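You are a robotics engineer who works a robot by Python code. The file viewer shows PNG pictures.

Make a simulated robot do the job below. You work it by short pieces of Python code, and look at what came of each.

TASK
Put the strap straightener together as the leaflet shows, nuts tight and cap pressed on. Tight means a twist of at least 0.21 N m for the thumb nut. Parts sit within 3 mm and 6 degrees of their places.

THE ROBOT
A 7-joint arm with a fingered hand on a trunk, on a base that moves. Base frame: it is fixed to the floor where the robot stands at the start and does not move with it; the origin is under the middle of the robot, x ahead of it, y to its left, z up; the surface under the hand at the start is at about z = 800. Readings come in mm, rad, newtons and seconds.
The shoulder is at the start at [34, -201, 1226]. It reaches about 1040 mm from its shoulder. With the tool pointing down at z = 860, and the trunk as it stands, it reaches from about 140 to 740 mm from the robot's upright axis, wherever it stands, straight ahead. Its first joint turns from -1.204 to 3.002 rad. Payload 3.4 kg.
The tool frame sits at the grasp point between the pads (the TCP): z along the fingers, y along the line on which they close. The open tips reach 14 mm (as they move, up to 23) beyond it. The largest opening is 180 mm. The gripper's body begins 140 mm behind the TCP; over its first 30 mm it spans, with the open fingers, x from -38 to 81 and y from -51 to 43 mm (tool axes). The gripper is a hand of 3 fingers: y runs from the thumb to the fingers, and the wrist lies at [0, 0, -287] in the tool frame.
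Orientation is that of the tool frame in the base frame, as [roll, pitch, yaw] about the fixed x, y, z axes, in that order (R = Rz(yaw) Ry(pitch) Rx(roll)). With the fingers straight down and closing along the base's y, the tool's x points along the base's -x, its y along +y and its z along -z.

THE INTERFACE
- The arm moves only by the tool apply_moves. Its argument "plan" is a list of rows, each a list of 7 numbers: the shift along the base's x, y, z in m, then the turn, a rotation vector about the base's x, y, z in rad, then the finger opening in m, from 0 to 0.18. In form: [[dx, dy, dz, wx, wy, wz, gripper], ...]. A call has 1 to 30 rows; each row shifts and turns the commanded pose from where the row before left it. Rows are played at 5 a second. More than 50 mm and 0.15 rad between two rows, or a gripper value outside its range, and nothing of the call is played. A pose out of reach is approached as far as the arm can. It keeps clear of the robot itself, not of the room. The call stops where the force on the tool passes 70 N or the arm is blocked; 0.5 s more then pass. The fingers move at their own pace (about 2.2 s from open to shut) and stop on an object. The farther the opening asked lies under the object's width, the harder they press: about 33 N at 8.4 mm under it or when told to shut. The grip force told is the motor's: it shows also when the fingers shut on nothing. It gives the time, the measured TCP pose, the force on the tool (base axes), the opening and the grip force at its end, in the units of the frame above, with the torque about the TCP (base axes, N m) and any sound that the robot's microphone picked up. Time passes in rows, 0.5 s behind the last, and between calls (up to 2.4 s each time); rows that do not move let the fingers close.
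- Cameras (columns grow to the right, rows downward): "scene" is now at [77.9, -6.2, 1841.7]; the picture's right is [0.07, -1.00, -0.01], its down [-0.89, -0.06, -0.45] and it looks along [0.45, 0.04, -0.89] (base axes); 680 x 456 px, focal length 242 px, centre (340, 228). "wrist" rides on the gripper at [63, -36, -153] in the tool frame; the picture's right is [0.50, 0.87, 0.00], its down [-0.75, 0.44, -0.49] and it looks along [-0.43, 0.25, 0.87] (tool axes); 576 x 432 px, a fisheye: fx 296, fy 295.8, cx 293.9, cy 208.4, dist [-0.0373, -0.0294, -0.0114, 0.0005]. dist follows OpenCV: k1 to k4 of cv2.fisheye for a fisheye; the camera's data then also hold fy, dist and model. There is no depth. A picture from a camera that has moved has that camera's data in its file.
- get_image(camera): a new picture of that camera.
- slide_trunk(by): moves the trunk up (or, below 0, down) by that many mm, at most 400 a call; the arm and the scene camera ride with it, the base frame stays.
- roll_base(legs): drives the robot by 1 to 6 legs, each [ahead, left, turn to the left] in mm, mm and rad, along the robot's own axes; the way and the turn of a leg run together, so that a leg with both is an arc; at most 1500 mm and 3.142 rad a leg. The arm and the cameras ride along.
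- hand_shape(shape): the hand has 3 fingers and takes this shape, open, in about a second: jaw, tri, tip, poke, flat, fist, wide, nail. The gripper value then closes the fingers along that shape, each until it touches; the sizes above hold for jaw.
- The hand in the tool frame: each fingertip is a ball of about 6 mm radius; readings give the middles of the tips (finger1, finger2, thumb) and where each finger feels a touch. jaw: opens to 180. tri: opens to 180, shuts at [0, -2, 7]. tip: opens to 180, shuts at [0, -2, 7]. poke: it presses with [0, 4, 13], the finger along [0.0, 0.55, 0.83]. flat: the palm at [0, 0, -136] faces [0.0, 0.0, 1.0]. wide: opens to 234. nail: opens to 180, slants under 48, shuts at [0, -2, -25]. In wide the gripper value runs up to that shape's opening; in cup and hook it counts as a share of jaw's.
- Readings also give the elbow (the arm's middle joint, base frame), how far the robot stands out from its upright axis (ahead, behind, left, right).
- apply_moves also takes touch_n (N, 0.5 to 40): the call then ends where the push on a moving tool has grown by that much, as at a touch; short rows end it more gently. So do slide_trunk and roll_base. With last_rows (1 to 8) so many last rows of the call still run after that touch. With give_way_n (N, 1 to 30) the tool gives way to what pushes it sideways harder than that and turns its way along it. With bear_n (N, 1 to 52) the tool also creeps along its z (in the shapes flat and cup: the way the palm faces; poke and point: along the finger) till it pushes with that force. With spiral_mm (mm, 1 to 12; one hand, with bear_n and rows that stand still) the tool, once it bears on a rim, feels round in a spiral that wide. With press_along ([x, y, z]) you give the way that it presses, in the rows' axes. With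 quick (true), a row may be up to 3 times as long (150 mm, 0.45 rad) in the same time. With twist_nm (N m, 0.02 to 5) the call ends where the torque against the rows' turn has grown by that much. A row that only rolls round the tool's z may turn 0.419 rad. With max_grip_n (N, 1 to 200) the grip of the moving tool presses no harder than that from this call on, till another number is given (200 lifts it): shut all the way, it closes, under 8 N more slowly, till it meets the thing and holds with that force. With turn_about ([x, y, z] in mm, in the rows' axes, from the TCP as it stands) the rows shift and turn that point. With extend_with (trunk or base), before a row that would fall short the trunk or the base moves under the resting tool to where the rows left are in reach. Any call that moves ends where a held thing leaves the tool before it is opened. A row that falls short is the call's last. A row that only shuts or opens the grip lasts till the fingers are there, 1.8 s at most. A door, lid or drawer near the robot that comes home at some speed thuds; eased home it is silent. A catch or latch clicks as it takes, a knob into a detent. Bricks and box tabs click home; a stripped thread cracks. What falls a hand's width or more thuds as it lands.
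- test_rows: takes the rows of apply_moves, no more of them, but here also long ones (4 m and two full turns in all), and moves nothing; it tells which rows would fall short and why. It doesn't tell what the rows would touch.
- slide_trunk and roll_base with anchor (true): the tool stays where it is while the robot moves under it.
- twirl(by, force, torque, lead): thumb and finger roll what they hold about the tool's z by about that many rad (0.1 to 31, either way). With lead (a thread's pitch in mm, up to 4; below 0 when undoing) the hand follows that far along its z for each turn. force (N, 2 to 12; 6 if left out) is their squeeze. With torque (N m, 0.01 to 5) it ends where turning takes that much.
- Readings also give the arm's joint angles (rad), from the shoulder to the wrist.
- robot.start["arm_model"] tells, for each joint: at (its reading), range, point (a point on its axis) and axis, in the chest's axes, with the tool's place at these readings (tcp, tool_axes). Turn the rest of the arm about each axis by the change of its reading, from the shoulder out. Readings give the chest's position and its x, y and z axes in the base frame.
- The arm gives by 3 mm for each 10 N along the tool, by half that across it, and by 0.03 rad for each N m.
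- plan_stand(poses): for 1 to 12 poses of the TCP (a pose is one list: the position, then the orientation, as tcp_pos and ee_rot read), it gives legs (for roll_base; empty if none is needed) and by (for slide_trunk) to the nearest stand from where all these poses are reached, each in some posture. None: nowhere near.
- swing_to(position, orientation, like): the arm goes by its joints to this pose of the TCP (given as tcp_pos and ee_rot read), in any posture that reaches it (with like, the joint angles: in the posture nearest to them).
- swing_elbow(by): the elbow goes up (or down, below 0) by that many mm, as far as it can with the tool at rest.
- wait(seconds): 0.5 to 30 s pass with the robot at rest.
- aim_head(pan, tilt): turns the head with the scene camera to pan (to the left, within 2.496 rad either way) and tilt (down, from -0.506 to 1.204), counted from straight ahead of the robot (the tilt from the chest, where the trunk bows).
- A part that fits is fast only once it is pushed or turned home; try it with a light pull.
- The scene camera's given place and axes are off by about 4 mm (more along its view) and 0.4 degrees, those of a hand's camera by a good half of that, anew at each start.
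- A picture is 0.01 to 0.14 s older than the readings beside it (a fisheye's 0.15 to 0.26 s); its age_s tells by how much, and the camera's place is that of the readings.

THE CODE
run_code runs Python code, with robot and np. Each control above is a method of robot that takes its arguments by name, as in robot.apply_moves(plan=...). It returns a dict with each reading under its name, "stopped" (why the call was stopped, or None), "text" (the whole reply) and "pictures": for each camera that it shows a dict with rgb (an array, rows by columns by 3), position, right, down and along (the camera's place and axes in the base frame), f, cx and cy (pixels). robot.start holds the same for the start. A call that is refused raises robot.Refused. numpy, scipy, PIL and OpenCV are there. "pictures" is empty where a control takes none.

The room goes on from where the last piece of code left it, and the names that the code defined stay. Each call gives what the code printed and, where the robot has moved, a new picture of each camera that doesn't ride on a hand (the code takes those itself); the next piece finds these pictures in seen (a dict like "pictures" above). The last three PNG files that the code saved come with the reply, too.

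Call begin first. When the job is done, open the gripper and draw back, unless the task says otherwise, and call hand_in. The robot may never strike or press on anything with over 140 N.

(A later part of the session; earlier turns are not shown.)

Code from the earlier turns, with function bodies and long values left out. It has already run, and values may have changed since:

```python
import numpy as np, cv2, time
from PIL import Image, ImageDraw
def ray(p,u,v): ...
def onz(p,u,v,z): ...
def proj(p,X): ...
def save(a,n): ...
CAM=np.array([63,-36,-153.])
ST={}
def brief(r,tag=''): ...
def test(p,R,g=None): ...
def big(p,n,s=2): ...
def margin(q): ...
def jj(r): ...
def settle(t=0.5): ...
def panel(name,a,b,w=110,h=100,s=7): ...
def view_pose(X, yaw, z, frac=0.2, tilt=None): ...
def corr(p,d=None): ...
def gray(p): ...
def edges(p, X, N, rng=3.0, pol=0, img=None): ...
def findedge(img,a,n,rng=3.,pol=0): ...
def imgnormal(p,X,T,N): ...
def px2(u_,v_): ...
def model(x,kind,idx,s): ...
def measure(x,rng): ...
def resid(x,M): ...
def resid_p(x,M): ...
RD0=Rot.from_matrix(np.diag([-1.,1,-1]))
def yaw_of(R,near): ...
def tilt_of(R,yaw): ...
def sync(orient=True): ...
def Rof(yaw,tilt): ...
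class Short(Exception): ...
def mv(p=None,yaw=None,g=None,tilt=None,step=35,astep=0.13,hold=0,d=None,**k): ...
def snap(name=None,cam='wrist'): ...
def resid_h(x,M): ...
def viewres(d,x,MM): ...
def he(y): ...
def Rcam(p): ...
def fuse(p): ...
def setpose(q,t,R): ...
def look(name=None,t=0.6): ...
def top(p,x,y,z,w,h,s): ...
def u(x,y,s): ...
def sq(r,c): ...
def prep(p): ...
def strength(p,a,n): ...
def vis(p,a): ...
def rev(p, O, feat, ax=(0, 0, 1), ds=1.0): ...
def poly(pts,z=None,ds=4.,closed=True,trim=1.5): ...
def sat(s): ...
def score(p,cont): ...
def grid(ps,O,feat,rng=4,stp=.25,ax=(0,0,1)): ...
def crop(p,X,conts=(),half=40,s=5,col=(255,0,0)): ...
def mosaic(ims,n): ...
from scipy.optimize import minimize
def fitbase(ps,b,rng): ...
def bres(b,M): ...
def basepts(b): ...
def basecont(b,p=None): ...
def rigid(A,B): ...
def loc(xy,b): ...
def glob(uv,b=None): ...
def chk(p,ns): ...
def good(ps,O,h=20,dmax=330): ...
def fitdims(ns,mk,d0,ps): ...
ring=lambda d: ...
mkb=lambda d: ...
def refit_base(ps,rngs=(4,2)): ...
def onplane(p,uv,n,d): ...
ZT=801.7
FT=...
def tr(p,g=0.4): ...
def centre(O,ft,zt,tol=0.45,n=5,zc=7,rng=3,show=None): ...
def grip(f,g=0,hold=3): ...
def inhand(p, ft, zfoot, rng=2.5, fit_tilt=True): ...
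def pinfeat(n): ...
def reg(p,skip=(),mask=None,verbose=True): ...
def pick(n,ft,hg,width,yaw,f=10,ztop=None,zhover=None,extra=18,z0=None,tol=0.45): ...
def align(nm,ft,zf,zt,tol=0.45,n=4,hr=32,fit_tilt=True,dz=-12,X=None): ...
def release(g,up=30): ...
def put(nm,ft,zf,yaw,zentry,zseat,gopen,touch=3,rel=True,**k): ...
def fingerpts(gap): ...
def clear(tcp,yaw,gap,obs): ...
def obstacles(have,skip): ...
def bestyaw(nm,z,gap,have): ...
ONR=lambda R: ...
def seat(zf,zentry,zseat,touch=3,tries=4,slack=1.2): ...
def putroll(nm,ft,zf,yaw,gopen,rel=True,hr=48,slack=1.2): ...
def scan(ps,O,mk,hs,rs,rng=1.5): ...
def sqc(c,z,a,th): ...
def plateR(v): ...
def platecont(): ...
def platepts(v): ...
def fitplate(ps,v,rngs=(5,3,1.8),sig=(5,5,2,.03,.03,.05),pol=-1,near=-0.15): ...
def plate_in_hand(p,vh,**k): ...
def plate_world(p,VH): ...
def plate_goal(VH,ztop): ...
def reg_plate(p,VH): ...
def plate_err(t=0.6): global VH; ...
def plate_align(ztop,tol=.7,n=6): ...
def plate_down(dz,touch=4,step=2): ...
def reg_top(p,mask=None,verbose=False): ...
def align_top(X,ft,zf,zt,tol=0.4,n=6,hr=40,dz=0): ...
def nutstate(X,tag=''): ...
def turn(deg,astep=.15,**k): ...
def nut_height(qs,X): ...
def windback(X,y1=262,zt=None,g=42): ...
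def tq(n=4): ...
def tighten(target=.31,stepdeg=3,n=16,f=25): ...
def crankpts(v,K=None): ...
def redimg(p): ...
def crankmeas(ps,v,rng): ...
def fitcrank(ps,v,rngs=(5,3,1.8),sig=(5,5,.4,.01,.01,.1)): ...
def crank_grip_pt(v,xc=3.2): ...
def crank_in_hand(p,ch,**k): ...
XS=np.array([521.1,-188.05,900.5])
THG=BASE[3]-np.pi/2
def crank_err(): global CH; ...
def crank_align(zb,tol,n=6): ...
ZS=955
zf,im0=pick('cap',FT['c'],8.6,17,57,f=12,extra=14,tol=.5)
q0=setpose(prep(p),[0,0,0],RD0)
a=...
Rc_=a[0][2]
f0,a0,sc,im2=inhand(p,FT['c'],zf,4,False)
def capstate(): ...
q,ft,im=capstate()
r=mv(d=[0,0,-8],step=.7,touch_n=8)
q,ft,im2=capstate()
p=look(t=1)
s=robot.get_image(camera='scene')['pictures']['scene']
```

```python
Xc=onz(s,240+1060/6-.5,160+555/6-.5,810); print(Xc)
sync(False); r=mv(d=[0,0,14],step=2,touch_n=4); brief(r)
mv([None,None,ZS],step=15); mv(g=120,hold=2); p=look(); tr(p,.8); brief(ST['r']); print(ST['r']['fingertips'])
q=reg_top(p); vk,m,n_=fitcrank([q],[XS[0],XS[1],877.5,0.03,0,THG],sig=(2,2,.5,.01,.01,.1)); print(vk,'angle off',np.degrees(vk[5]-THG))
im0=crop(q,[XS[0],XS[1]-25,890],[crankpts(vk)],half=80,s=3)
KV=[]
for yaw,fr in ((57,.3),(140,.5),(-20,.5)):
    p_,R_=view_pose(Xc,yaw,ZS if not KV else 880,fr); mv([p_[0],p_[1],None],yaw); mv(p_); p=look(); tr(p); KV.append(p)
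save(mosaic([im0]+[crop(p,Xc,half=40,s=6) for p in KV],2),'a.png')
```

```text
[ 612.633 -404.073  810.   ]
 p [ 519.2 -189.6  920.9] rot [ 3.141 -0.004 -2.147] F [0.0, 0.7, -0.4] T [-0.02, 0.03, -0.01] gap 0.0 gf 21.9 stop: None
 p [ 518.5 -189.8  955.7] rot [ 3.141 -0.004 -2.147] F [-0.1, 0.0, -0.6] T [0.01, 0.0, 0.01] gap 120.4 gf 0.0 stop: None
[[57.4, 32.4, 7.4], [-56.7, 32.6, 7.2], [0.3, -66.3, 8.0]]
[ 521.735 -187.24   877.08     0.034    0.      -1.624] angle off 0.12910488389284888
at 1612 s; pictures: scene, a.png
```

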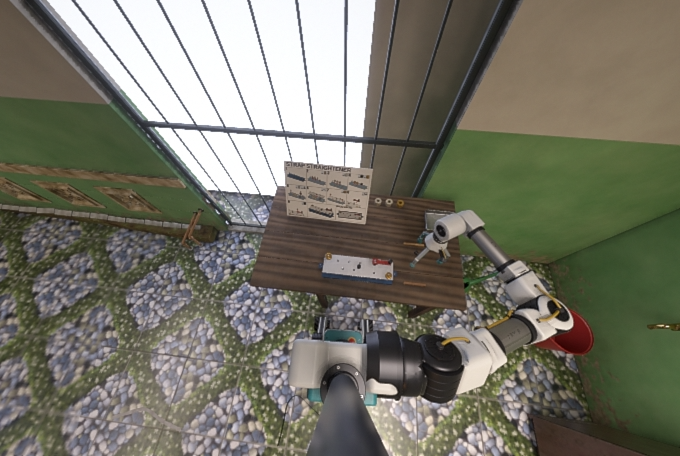

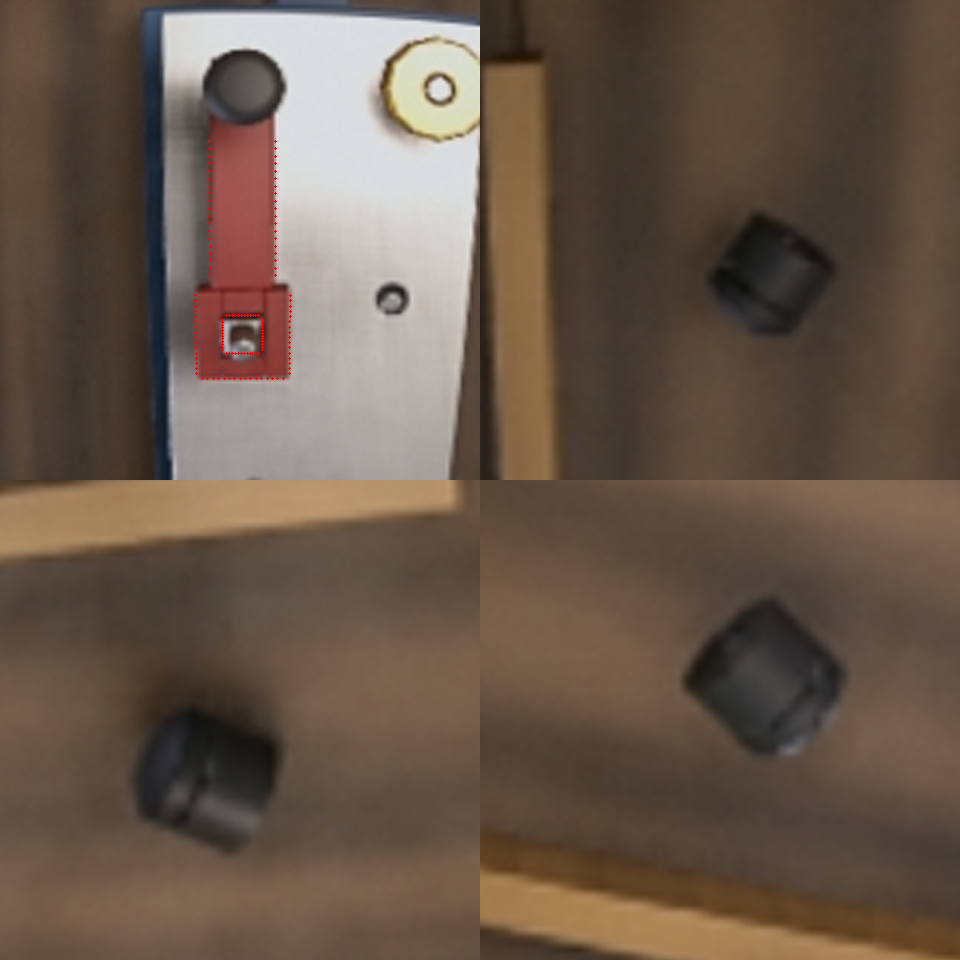

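```python
p_,R_=view_pose(Xc,57,860,0.0); mv([None,None,880]); mv(p_,57); p=look(); tr(p); KV.append(p)
ims=[top(p,Xc[0],Xc[1],ZT+9,50,50,12)]
d_=np.array([np.cos(np.radians(50)),np.sin(np.radians(50)),0])
p_,R_=view_pose(Xc,20,850,0.85); print(p_,test(p_,R_).split('\n')[0][:100])
mv([None,None,880]); mv([p_[0],p_[1],880],20); mv(p_); p=look(); KV.append(p)
ims.append(crop(p,Xc,half=25,s=12)); mv([None,None,880])
save(np.clip(np.hstack(ims).astype(float)*2,0,255).astype(np.uint8),'a.png'); big(p,'b.png')
```

```text
[ 518.307 -516.993  850.   ] every row is in reach
at 1621 s; pictures: scene, a.png, b.png
```

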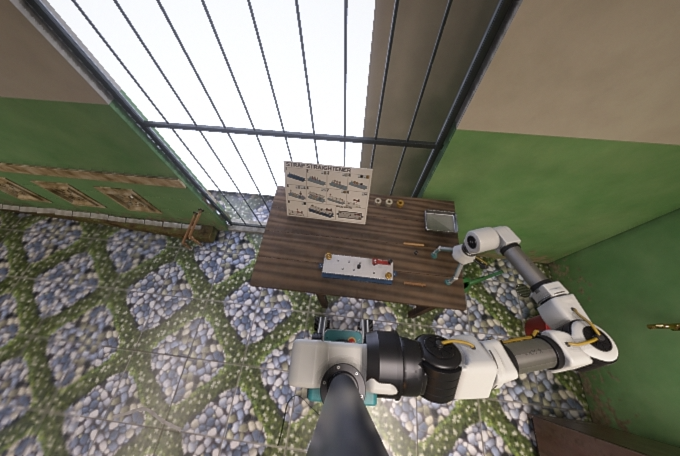

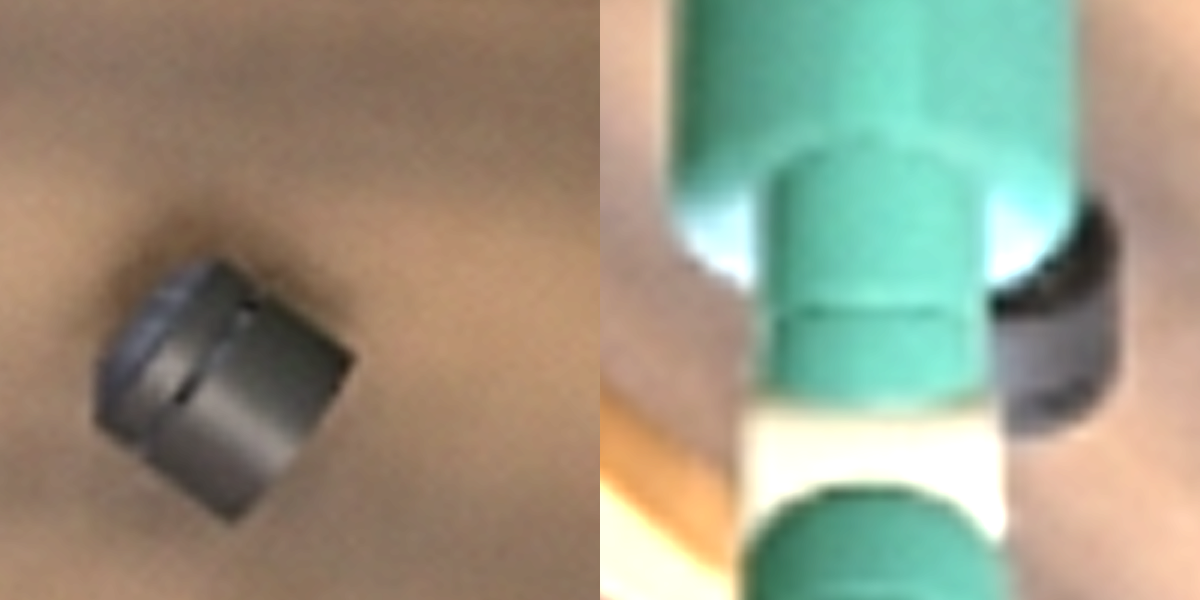

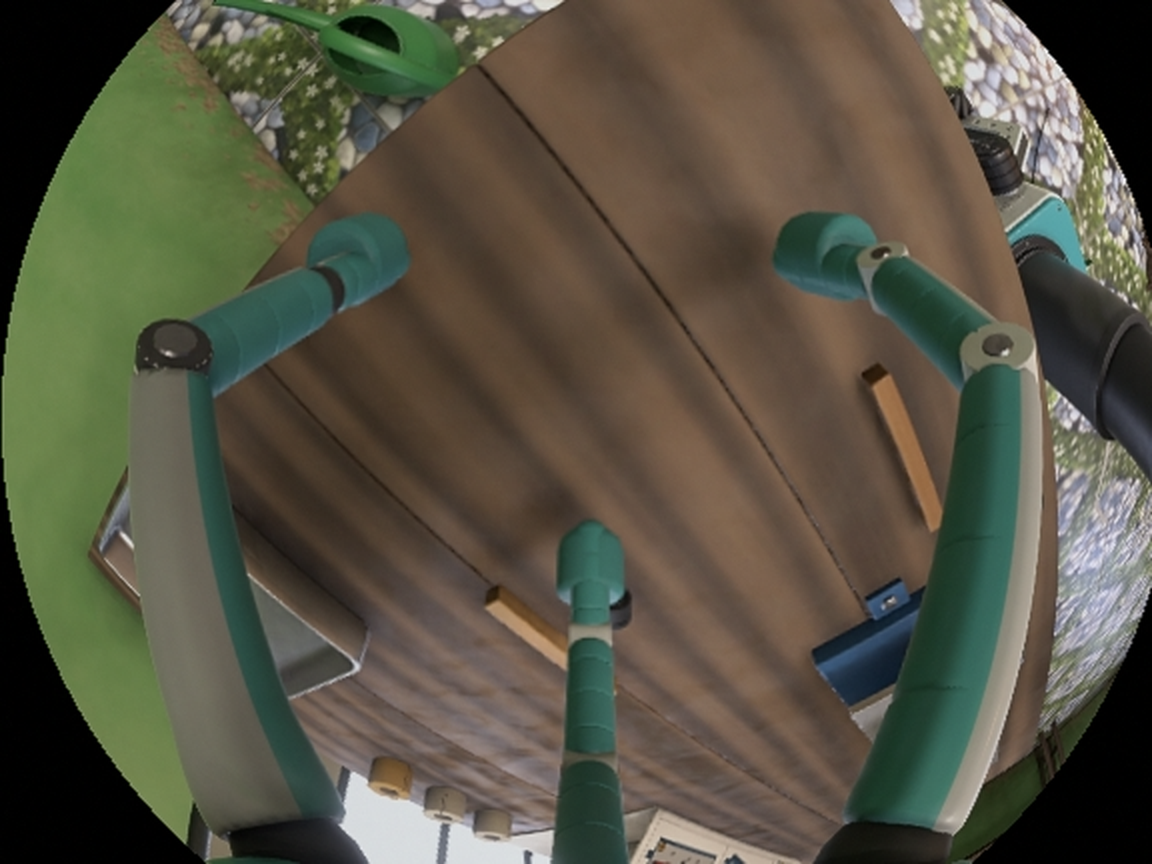

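```python
import glob,os,re
fs=sorted(glob.glob('h*.py'),key=lambda s:int(re.findall(r'\d+',s)[0]) if re.findall(r'\d+',s) else 0)
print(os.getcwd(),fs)
src={}
import ast
for f in fs:
    t=open(f).read()
    for n in ast.parse(t).body:
        if isinstance(n,ast.FunctionDef): src[n.name]=ast.get_source_segment(t,n)
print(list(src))
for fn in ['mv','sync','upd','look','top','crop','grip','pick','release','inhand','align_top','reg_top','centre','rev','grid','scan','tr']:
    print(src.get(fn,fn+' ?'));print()
```

```text
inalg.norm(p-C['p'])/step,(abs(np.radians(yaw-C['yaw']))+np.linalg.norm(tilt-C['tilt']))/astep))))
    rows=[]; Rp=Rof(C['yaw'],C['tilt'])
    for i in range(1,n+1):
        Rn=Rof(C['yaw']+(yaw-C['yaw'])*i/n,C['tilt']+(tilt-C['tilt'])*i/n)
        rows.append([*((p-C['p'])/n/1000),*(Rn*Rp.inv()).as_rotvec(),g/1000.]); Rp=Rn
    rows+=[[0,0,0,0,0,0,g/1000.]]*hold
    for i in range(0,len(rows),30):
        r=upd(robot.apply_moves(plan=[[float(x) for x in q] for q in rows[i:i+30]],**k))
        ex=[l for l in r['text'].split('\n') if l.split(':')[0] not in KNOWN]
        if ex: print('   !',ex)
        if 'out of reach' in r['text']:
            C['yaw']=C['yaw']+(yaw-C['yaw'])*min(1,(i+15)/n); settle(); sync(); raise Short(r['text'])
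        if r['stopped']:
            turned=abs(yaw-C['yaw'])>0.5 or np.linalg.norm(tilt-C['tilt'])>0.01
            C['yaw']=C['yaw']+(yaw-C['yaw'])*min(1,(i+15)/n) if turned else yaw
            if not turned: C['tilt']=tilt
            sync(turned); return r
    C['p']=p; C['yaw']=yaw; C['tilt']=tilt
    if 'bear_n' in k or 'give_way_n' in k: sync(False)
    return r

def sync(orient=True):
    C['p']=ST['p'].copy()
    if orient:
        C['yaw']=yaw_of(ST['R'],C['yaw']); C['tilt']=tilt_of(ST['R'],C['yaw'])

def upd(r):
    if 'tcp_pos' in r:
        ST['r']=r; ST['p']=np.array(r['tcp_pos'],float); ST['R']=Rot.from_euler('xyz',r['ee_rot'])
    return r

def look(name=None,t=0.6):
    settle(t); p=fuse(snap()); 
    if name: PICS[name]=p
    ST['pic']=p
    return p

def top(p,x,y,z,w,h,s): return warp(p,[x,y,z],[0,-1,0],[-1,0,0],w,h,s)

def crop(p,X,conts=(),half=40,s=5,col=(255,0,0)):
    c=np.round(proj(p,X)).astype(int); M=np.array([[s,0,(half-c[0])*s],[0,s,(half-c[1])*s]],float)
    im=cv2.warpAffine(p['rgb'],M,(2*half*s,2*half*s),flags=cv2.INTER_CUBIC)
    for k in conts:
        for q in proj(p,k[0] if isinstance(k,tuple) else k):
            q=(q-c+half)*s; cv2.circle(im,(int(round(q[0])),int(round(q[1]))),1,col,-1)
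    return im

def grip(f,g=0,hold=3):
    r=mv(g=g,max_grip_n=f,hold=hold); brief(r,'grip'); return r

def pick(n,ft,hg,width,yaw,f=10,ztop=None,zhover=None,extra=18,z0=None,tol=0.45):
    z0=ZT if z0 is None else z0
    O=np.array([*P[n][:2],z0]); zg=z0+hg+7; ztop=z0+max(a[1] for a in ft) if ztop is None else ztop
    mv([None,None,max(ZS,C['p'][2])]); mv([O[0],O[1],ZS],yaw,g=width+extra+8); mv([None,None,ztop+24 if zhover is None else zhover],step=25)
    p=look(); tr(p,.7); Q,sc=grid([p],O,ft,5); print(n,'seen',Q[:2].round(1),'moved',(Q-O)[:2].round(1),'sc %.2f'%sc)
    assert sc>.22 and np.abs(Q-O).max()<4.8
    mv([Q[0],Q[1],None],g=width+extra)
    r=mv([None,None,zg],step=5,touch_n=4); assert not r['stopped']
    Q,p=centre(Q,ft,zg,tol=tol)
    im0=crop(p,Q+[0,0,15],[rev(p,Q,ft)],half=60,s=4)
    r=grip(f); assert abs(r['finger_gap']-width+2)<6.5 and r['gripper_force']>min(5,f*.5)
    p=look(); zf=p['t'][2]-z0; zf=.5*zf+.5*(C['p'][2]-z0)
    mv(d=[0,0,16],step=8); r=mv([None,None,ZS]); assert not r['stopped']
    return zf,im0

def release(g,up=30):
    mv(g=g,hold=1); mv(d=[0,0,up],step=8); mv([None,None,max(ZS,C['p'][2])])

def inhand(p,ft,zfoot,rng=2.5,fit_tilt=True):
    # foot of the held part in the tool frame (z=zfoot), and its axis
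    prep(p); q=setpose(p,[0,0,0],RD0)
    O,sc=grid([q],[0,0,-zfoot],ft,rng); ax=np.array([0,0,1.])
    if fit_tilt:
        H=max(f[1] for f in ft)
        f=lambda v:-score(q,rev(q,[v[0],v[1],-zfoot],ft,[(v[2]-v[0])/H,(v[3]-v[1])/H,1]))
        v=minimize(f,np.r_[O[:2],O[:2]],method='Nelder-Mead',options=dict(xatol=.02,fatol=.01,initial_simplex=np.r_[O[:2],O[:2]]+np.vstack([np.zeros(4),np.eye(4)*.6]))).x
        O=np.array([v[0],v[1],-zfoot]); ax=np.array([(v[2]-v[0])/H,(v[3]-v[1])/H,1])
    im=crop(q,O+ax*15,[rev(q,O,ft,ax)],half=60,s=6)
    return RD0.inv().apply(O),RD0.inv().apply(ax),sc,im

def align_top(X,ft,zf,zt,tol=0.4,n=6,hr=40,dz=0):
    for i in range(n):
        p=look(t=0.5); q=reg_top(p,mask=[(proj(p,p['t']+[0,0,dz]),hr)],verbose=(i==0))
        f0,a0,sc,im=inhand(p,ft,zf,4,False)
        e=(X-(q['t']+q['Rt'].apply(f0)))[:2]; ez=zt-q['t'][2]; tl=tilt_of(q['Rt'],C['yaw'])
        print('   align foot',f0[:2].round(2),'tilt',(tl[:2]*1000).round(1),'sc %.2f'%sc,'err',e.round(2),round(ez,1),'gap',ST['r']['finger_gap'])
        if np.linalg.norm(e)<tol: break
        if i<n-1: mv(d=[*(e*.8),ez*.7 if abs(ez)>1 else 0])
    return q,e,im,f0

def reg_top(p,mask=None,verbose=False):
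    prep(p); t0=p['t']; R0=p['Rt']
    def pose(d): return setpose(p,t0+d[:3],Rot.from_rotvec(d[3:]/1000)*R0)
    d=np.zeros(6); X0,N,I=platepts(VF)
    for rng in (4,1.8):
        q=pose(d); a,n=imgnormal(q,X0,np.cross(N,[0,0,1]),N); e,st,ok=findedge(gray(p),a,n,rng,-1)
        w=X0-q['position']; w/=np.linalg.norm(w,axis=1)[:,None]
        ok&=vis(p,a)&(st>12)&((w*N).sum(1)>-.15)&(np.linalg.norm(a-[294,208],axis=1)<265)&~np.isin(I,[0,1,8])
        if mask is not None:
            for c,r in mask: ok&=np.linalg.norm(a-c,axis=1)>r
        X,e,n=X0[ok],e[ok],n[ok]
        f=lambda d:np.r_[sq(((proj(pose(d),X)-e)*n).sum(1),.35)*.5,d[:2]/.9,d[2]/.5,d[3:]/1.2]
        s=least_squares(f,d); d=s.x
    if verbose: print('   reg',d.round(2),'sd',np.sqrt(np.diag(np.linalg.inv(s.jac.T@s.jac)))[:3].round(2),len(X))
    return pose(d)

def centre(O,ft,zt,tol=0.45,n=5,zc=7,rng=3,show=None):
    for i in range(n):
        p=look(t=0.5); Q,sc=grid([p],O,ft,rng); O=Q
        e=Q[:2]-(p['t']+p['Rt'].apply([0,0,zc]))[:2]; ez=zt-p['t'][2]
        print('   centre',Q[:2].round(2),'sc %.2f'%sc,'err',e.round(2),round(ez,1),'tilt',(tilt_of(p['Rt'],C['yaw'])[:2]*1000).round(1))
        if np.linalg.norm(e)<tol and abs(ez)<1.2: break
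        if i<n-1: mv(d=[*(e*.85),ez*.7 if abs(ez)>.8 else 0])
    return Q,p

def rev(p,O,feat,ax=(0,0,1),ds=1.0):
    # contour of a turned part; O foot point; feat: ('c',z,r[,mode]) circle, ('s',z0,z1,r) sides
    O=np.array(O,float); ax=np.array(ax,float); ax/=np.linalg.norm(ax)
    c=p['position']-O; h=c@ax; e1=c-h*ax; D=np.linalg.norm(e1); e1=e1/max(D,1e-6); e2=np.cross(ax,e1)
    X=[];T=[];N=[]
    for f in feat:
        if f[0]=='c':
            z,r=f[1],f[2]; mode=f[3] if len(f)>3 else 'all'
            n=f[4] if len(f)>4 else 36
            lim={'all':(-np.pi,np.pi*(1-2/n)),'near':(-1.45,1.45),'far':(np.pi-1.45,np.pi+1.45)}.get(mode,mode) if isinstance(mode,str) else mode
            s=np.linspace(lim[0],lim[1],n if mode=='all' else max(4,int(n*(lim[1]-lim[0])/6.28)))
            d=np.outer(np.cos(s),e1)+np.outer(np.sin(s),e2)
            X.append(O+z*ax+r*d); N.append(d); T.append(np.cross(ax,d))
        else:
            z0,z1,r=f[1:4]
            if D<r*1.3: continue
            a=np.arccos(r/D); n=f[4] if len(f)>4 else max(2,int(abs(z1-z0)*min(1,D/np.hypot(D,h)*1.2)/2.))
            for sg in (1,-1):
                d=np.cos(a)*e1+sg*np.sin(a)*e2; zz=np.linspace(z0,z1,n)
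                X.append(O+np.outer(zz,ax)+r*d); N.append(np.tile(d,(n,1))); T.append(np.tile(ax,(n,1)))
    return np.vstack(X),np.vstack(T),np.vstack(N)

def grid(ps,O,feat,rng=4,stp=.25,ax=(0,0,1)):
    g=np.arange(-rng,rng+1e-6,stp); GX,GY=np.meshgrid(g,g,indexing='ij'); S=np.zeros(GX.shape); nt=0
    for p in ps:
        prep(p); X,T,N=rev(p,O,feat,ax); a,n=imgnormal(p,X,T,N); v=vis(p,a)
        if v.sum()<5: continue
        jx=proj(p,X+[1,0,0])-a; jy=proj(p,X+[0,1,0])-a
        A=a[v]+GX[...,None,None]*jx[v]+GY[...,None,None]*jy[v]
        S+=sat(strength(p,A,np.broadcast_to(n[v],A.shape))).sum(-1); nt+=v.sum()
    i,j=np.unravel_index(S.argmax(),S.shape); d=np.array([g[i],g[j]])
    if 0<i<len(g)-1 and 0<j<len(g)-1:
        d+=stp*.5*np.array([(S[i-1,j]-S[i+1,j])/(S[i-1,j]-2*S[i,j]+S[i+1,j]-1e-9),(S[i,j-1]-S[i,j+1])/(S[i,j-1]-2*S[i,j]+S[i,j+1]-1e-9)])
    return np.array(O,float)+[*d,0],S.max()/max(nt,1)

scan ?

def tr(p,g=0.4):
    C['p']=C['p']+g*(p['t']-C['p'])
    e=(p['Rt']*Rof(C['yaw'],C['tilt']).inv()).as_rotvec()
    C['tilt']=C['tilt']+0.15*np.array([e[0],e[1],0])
at 1621 s; pictures: none, as the robot has not moved
```

```python
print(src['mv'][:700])
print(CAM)
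p=look(t=.6)
save(p['rgb'],'a.png') if False else None
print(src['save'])
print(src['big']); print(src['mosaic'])
from PIL import Image
Image.fromarray(cv2.resize(p['rgb'],None,fx=2,fy=2,interpolation=cv2.INTER_CUBIC)).save('a.png')
print(p['t'],jj(ST['r']))
```

```text
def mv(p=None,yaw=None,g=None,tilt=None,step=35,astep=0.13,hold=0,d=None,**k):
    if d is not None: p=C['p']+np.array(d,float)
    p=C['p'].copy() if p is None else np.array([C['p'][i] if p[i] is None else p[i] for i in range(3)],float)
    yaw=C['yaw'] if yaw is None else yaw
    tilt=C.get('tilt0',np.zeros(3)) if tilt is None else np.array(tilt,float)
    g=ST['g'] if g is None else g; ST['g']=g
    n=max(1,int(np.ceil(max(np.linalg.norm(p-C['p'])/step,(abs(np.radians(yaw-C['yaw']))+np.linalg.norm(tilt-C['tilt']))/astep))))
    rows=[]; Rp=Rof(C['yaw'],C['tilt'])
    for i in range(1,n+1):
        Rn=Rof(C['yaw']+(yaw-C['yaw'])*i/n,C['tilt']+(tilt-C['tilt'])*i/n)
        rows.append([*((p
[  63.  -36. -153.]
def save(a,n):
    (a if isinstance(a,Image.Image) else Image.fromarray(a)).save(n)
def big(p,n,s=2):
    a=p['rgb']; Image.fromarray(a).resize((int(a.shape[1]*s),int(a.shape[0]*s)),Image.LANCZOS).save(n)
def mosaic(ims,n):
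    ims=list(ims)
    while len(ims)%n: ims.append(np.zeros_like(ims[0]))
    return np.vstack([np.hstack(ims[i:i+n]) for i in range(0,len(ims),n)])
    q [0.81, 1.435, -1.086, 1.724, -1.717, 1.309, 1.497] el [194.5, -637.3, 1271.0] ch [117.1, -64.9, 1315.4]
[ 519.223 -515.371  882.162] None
at 1622 s; pictures: scene, a.png
```

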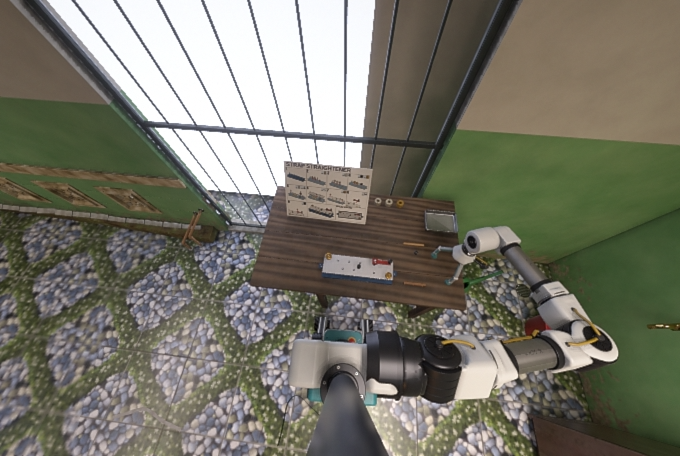

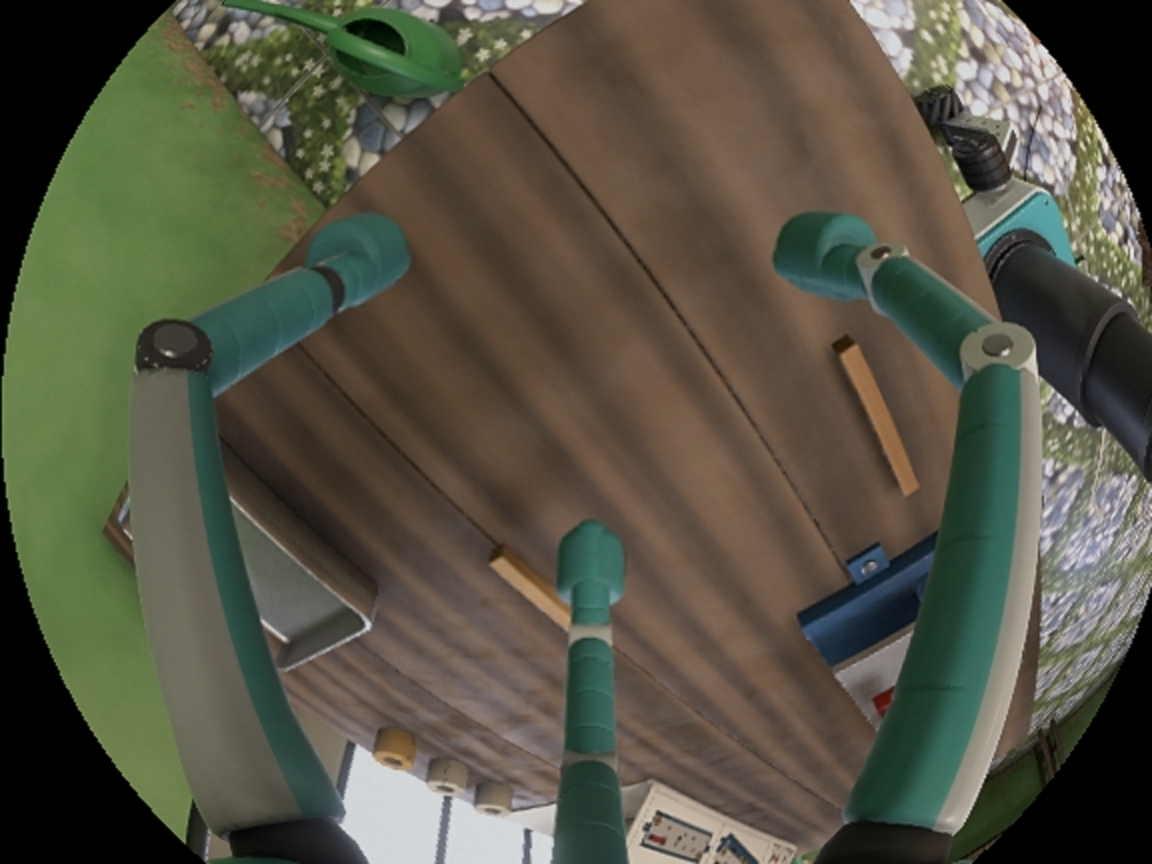

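```python
Xc=np.array([606,-400,810.7])
mv([575,-440,860],20,g=130)
p=look(t=.7); KV.append(p) if isinstance(KV,list) else KV.update({'n1':p})
im1=crop(p,Xc,half=40,s=8)
print(p['t'],p['position']); jj(ST['r'])
save(im1,'a.png'); big(p,'b.png',1.5)
```

```text
[ 576.79  -437.862  859.165] [ 531.553 -492.627 1010.313]
    q [0.911, 1.196, -1.138, 1.653, -1.824, 1.393, 1.641] el [271.0, -606.3, 1222.8] ch [117.5, -65.7, 1315.0]
at 1624 s; pictures: scene, a.png, b.png
```

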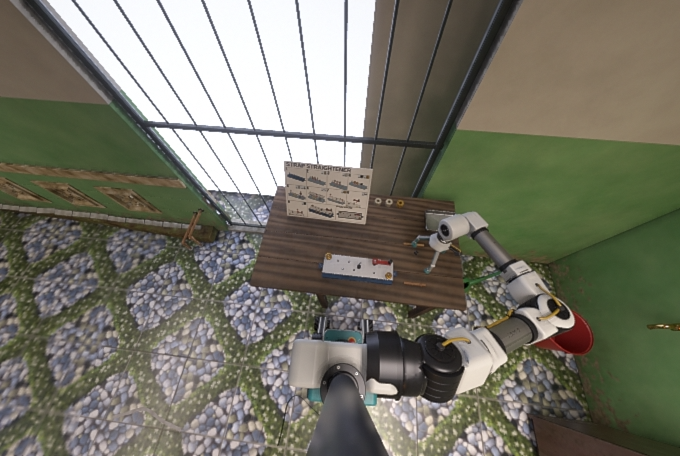

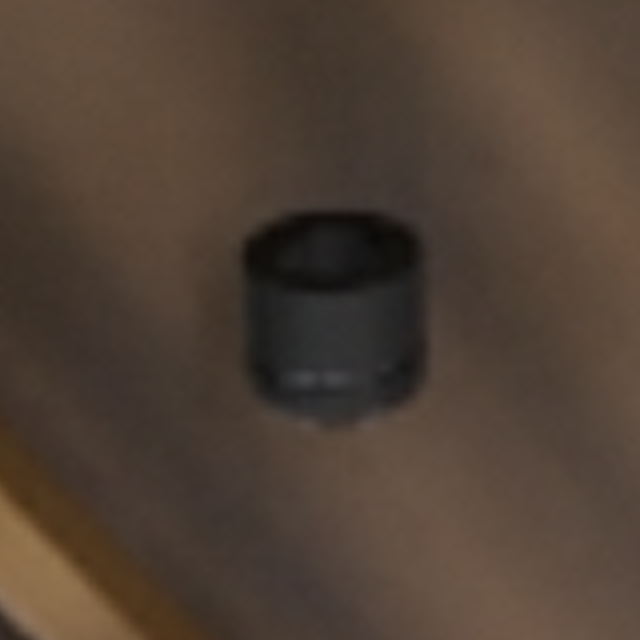

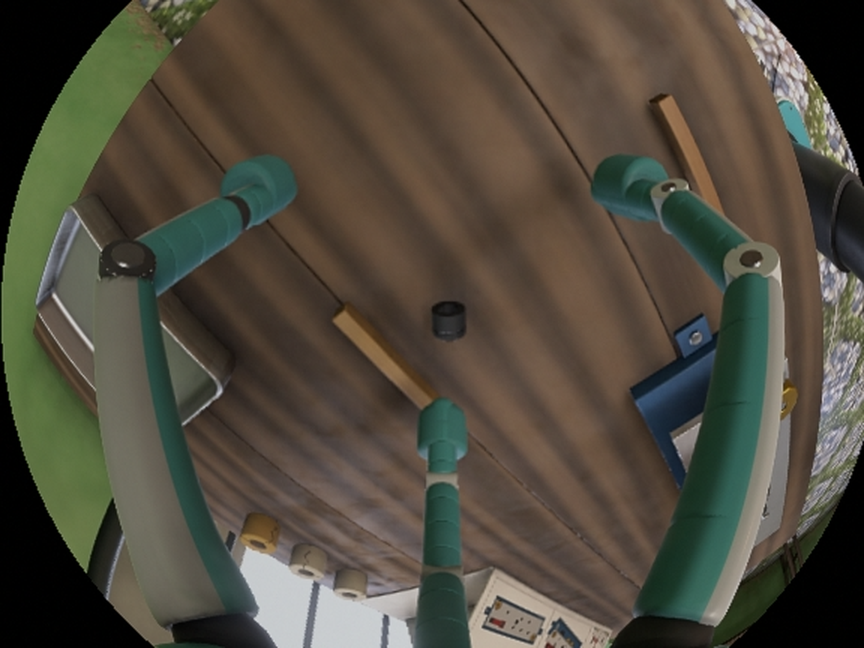

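```python
ps=[look(t=.5) for i in range(5)]
A=np.mean([q['rgb'].astype(float) for q in ps],0)
c=np.round(proj(ps[0],Xc)).astype(int)
sub=A[c[1]-22:c[1]+22,c[0]-22:c[0]+22]
sub=cv2.resize(sub,None,fx=18,fy=18,interpolation=cv2.INTER_LANCZOS4)
im=np.clip((sub/90.),0,1)**0.7*255
save(im.astype(np.uint8),'a.png')
```

```text
at 1626 s; pictures: scene, a.png
```

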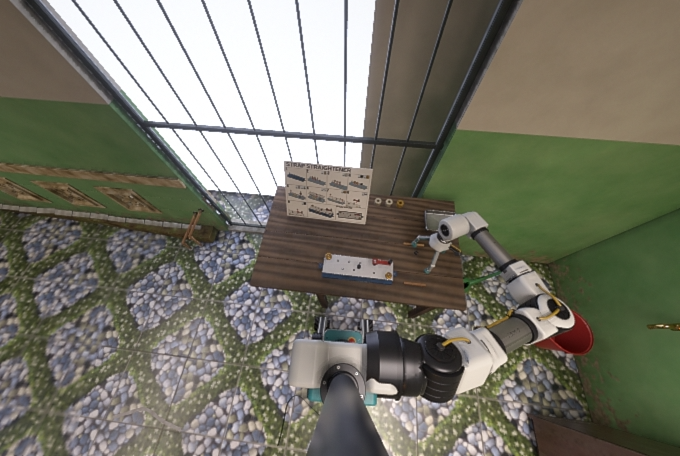

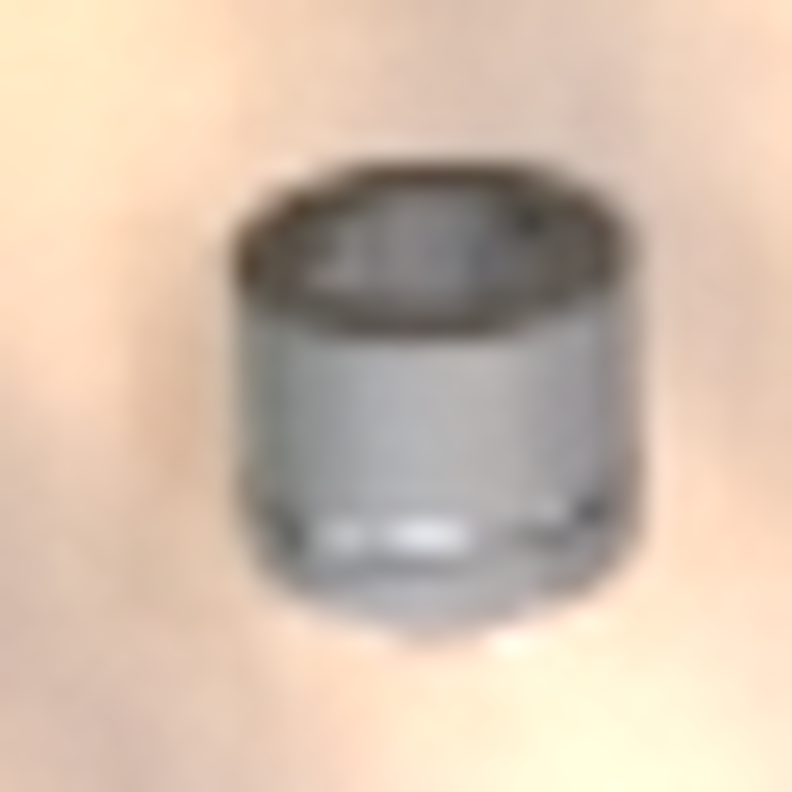

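```python
mv([575,-440,900],20)
ims=[]
for g in (40,22,0):
    r=mv(g=g,hold=4,max_grip_n=4); p=look(t=.7)
    ims.append(crop(p,p['t'],half=60,s=5))
    print(g,r['finger_gap'],r['gripper_force'])
    print([l for l in r['text'].split('\n') if 'tip' in l.lower()])
save(mosaic(ims,3),'a.png'); big(p,'b.png',1.5)
print(r['text'])
```

```text
40 39.3 0.0
['shape: tip', 'fingertips: [[22.6, 12.9, 7.3], [-21.2, 12.1, 7.6], [0.1, -25.8, 6.5]]']
22 22.2 0.0
['shape: tip', 'fingertips: [[15.8, 9.1, 6.4], [-14.8, 9.0, 7.1], [0.2, -17.7, 6.5]]']
0 0.0 4.4
['shape: tip', 'fingertips: [[5.2, 3.3, 7.4], [-5.0, 4.4, 7.3], [-0.4, -4.5, 8.0]]']
time: 1634.7
tcp_pos: [576.2, -439.3, 901.5]
ee_rot: [3.141, 0.001, -2.79]
force: [0.7, 0.5, 0.5]
mean force: [-0.1, 0.03, -0.09]
ft_torque: [0.01, 0.01, -0.01]
finger_gap: 0.0
gripper_force: 4.4
shape: tip
fingertips: [[5.2, 3.3, 7.4], [-5.0, 4.4, 7.3], [-0.4, -4.5, 8.0]]
joint angles: [0.955, 1.225, -1.107, 1.695, -1.791, 1.468, 1.646]
elbow: [265.7, -608.9, 1235.4]
joints allow a turn about the tool's z of: [1.396, -4.538]
trunk travel left (down, up): [-419.0, 123.0]
robot x, y, heading: [108.6, -57.7, -0.01]
stands out: [540.0, 287.0, 271.0, 635.0]
chest position: [117.4, -65.8, 1315.0]
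chest axes: [[0.9999, -0.0062, -0.0116], [0.0063, 1.0, 0.0057], [0.0116, -0.0058, 0.9999]]
head pan, tilt: [0.068, 1.1]
at 1636 s; pictures: scene, a.png, b.png
```

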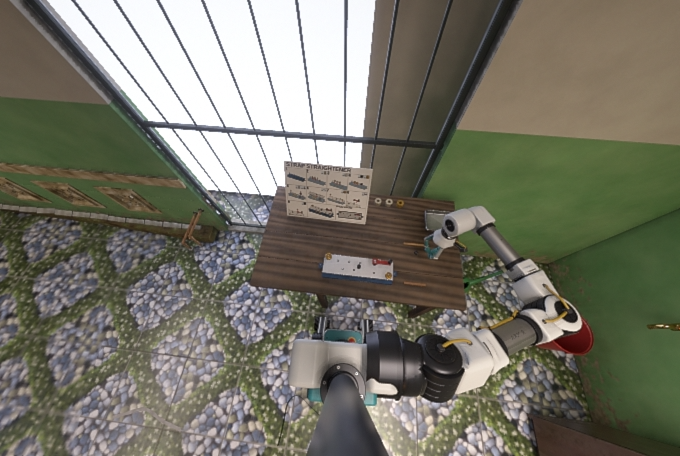

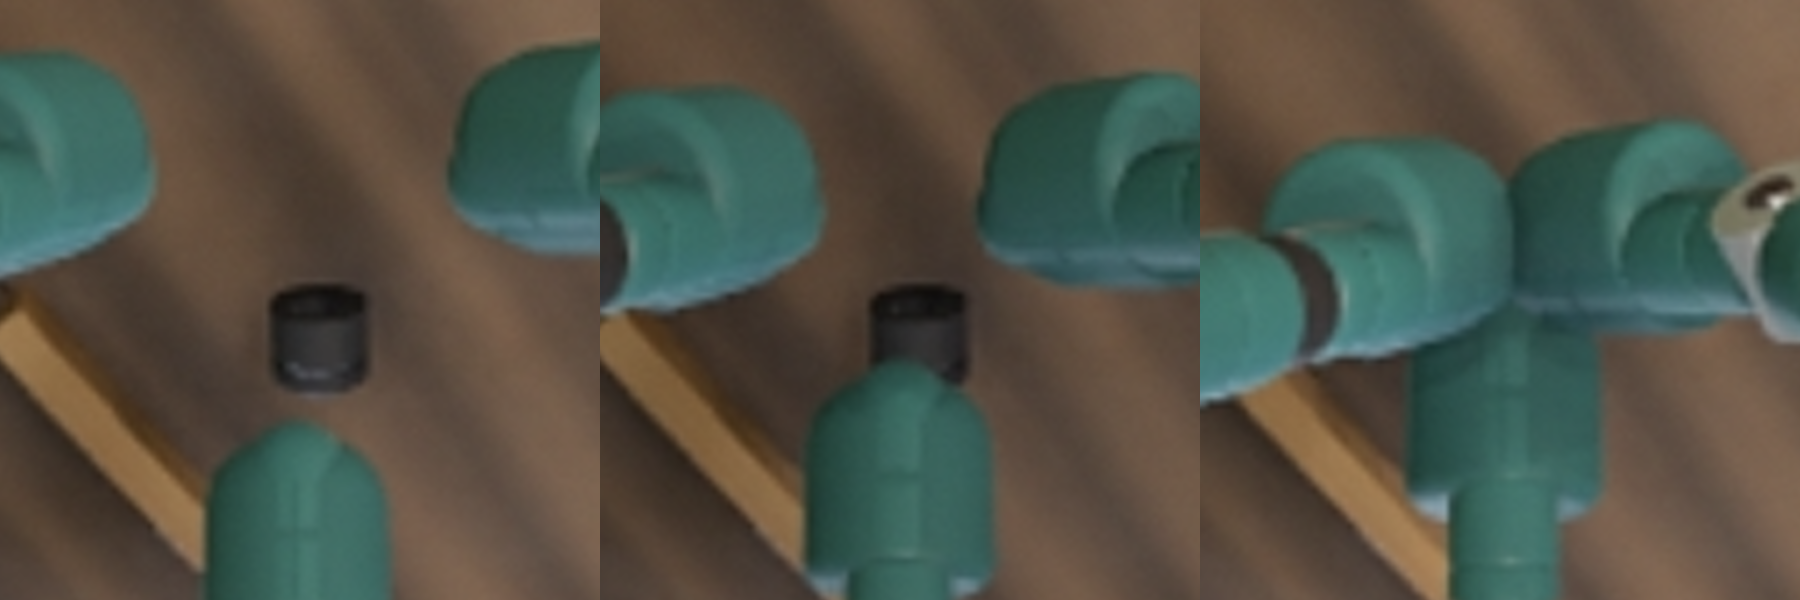

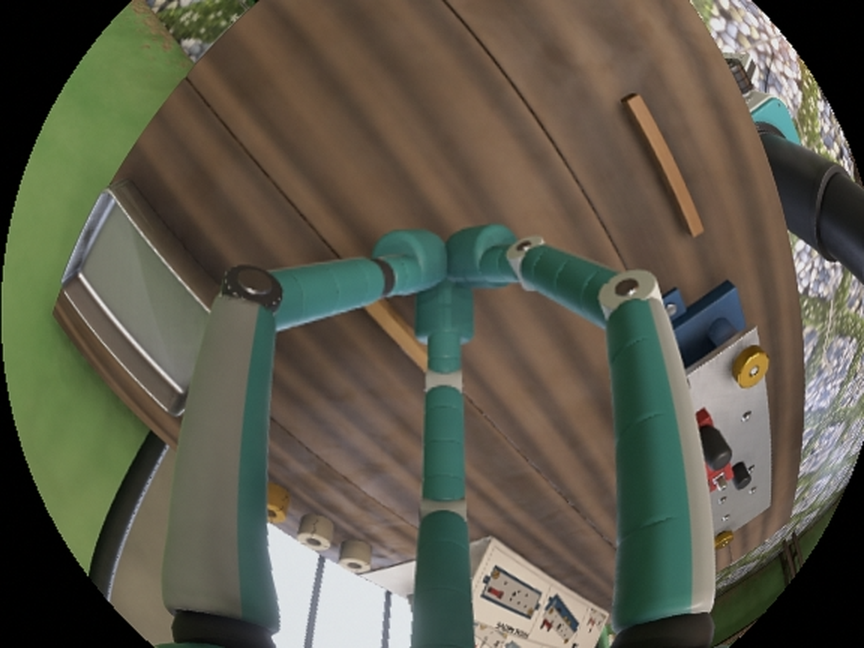

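```python
r=mv(g=22,hold=4); p=look(t=.7); big(p,'a.png',2)
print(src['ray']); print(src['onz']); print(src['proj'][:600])
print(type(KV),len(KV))
```

```text
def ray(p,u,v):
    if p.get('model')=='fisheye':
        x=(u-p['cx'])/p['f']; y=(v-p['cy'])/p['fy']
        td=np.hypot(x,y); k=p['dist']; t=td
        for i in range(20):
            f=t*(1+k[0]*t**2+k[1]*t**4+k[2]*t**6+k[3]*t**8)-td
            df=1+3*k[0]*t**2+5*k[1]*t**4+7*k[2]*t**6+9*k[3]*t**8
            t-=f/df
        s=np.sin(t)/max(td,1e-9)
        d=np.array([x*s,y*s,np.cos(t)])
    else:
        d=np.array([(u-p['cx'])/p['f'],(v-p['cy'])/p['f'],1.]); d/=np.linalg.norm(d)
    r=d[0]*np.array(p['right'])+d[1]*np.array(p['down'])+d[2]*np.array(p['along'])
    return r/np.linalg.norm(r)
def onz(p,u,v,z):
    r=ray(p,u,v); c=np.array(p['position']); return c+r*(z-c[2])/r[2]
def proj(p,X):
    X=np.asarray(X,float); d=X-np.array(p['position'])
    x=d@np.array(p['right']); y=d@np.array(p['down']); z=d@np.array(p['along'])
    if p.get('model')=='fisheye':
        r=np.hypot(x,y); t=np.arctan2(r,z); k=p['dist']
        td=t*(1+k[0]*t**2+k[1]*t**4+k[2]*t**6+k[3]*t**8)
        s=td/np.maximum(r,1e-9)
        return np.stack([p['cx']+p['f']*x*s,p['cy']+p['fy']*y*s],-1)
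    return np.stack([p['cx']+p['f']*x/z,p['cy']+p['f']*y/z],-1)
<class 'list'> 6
at 1638 s; pictures: scene, a.png
```

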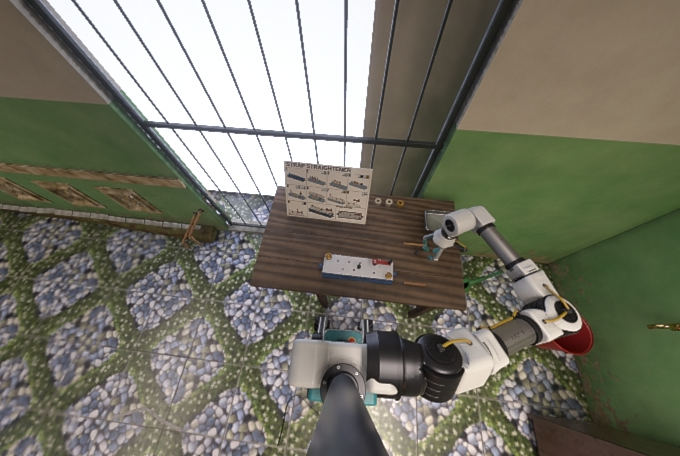

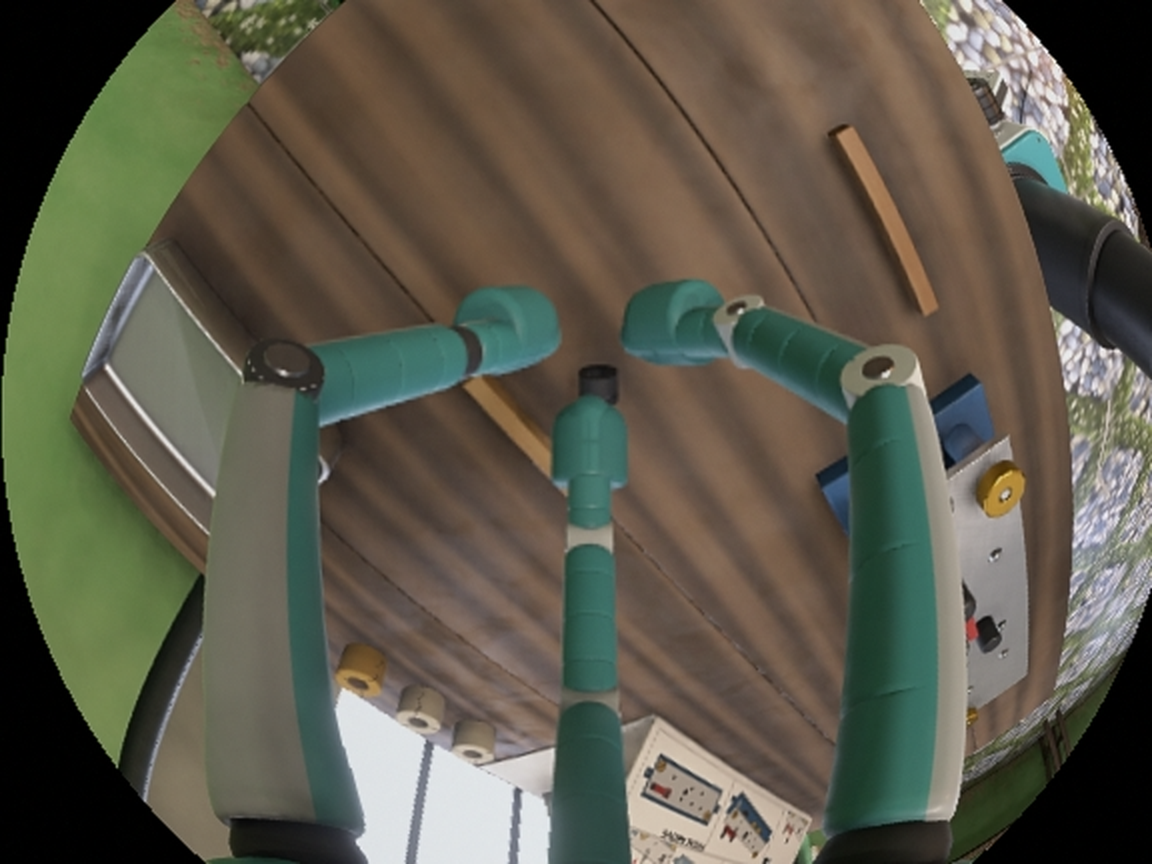

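```python
def totool(p,u,v,n):
    r=p['Rt'].inv().apply(ray(p,u/2,v/2)); c=p['Rt'].inv().apply(p['position']-p['t']); n=np.array(n,float)
    X=c-r*(c@n)/(r@n); return X
for nm,uv in [('tipfront',(560,335)),('padtop',(505,287)),('padback',(462,305)),('dip',(468,352)),('pip',(288,388)),('pipout',(250,385)),('mid',(262,600)),('midout',(205,600)),('base',(295,840))]:
    print(nm,totool(p,*uv,[1,0,0]).round(1))
for nm,uv in [('tipfront',(622,335)),('padtop',(690,281)),('dip',(728,335)),('pip',(880,392)),('base',(885,840))]:
    X=totool(p,*uv,[-.5,.866,0]); print(nm,np.hypot(*X[:2]).round(1),X[2].round(1))
# fit lying cap
ftl=[('c',0,9,'all',36),('s',0,11,9,8)]
def capl(v): return np.array([v[0],v[1],ZT+9]),np.array([np.cos(v[2]/20),np.sin(v[2]/20),0])
ims=[]
for q in KV: prep(q)
v=np.array([601,-403.5,np.radians(54)*20])
use=[KV[3],KV[-1]]
f=lambda v:-sum(score(q,rev(q,capl(v)[0],ftl,capl(v)[1])) for q in use)
best=min([minimize(f,v+np.r_[d,0],method='Nelder-Mead',options=dict(initial_simplex=v+np.r_[d,0]+np.vstack([np.zeros(3),np.eye(3)]))) for d in [(0,0),(2,0),(0,2),(-2,0),(0,-2),(2,2)]],key=lambda s:s.fun)
v=best.x; print(v[:2],np.degrees(v[2]/20),best.fun)
O,a=capl(v)
for q in KV: ims.append(crop(q,O+a*8,[rev(q,O,ftl+[('c',13,9,'all',20),('c',17,.5,'all',4)],a)],half=25,s=8))
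save(mosaic(ims,3),'a.png')
```

```text
tipfront [  0.  -10.4  13.3]
padtop [  0.  -31.4  29. ]
padback [  0.  -40.2  -1.1]
dip [  0.  -33.2 -25.5]
pip [  0.  -59.8 -69.8]
pipout [  0.  -65.6 -74.2]
mid [   0.   -45.1 -110.9]
midout [   0.   -51.5 -115.2]
base [   0.   -33.1 -139. ]
tipfront 10.9 12.8
padtop 36.5 28.3
dip 38.4 -20.5
pip 57.7 -68.7
base 33.1 -139.0
[ 600.78 -404.31] 53.96066589943945 -42.646008360447766
at 1638 s; pictures: a.png
```

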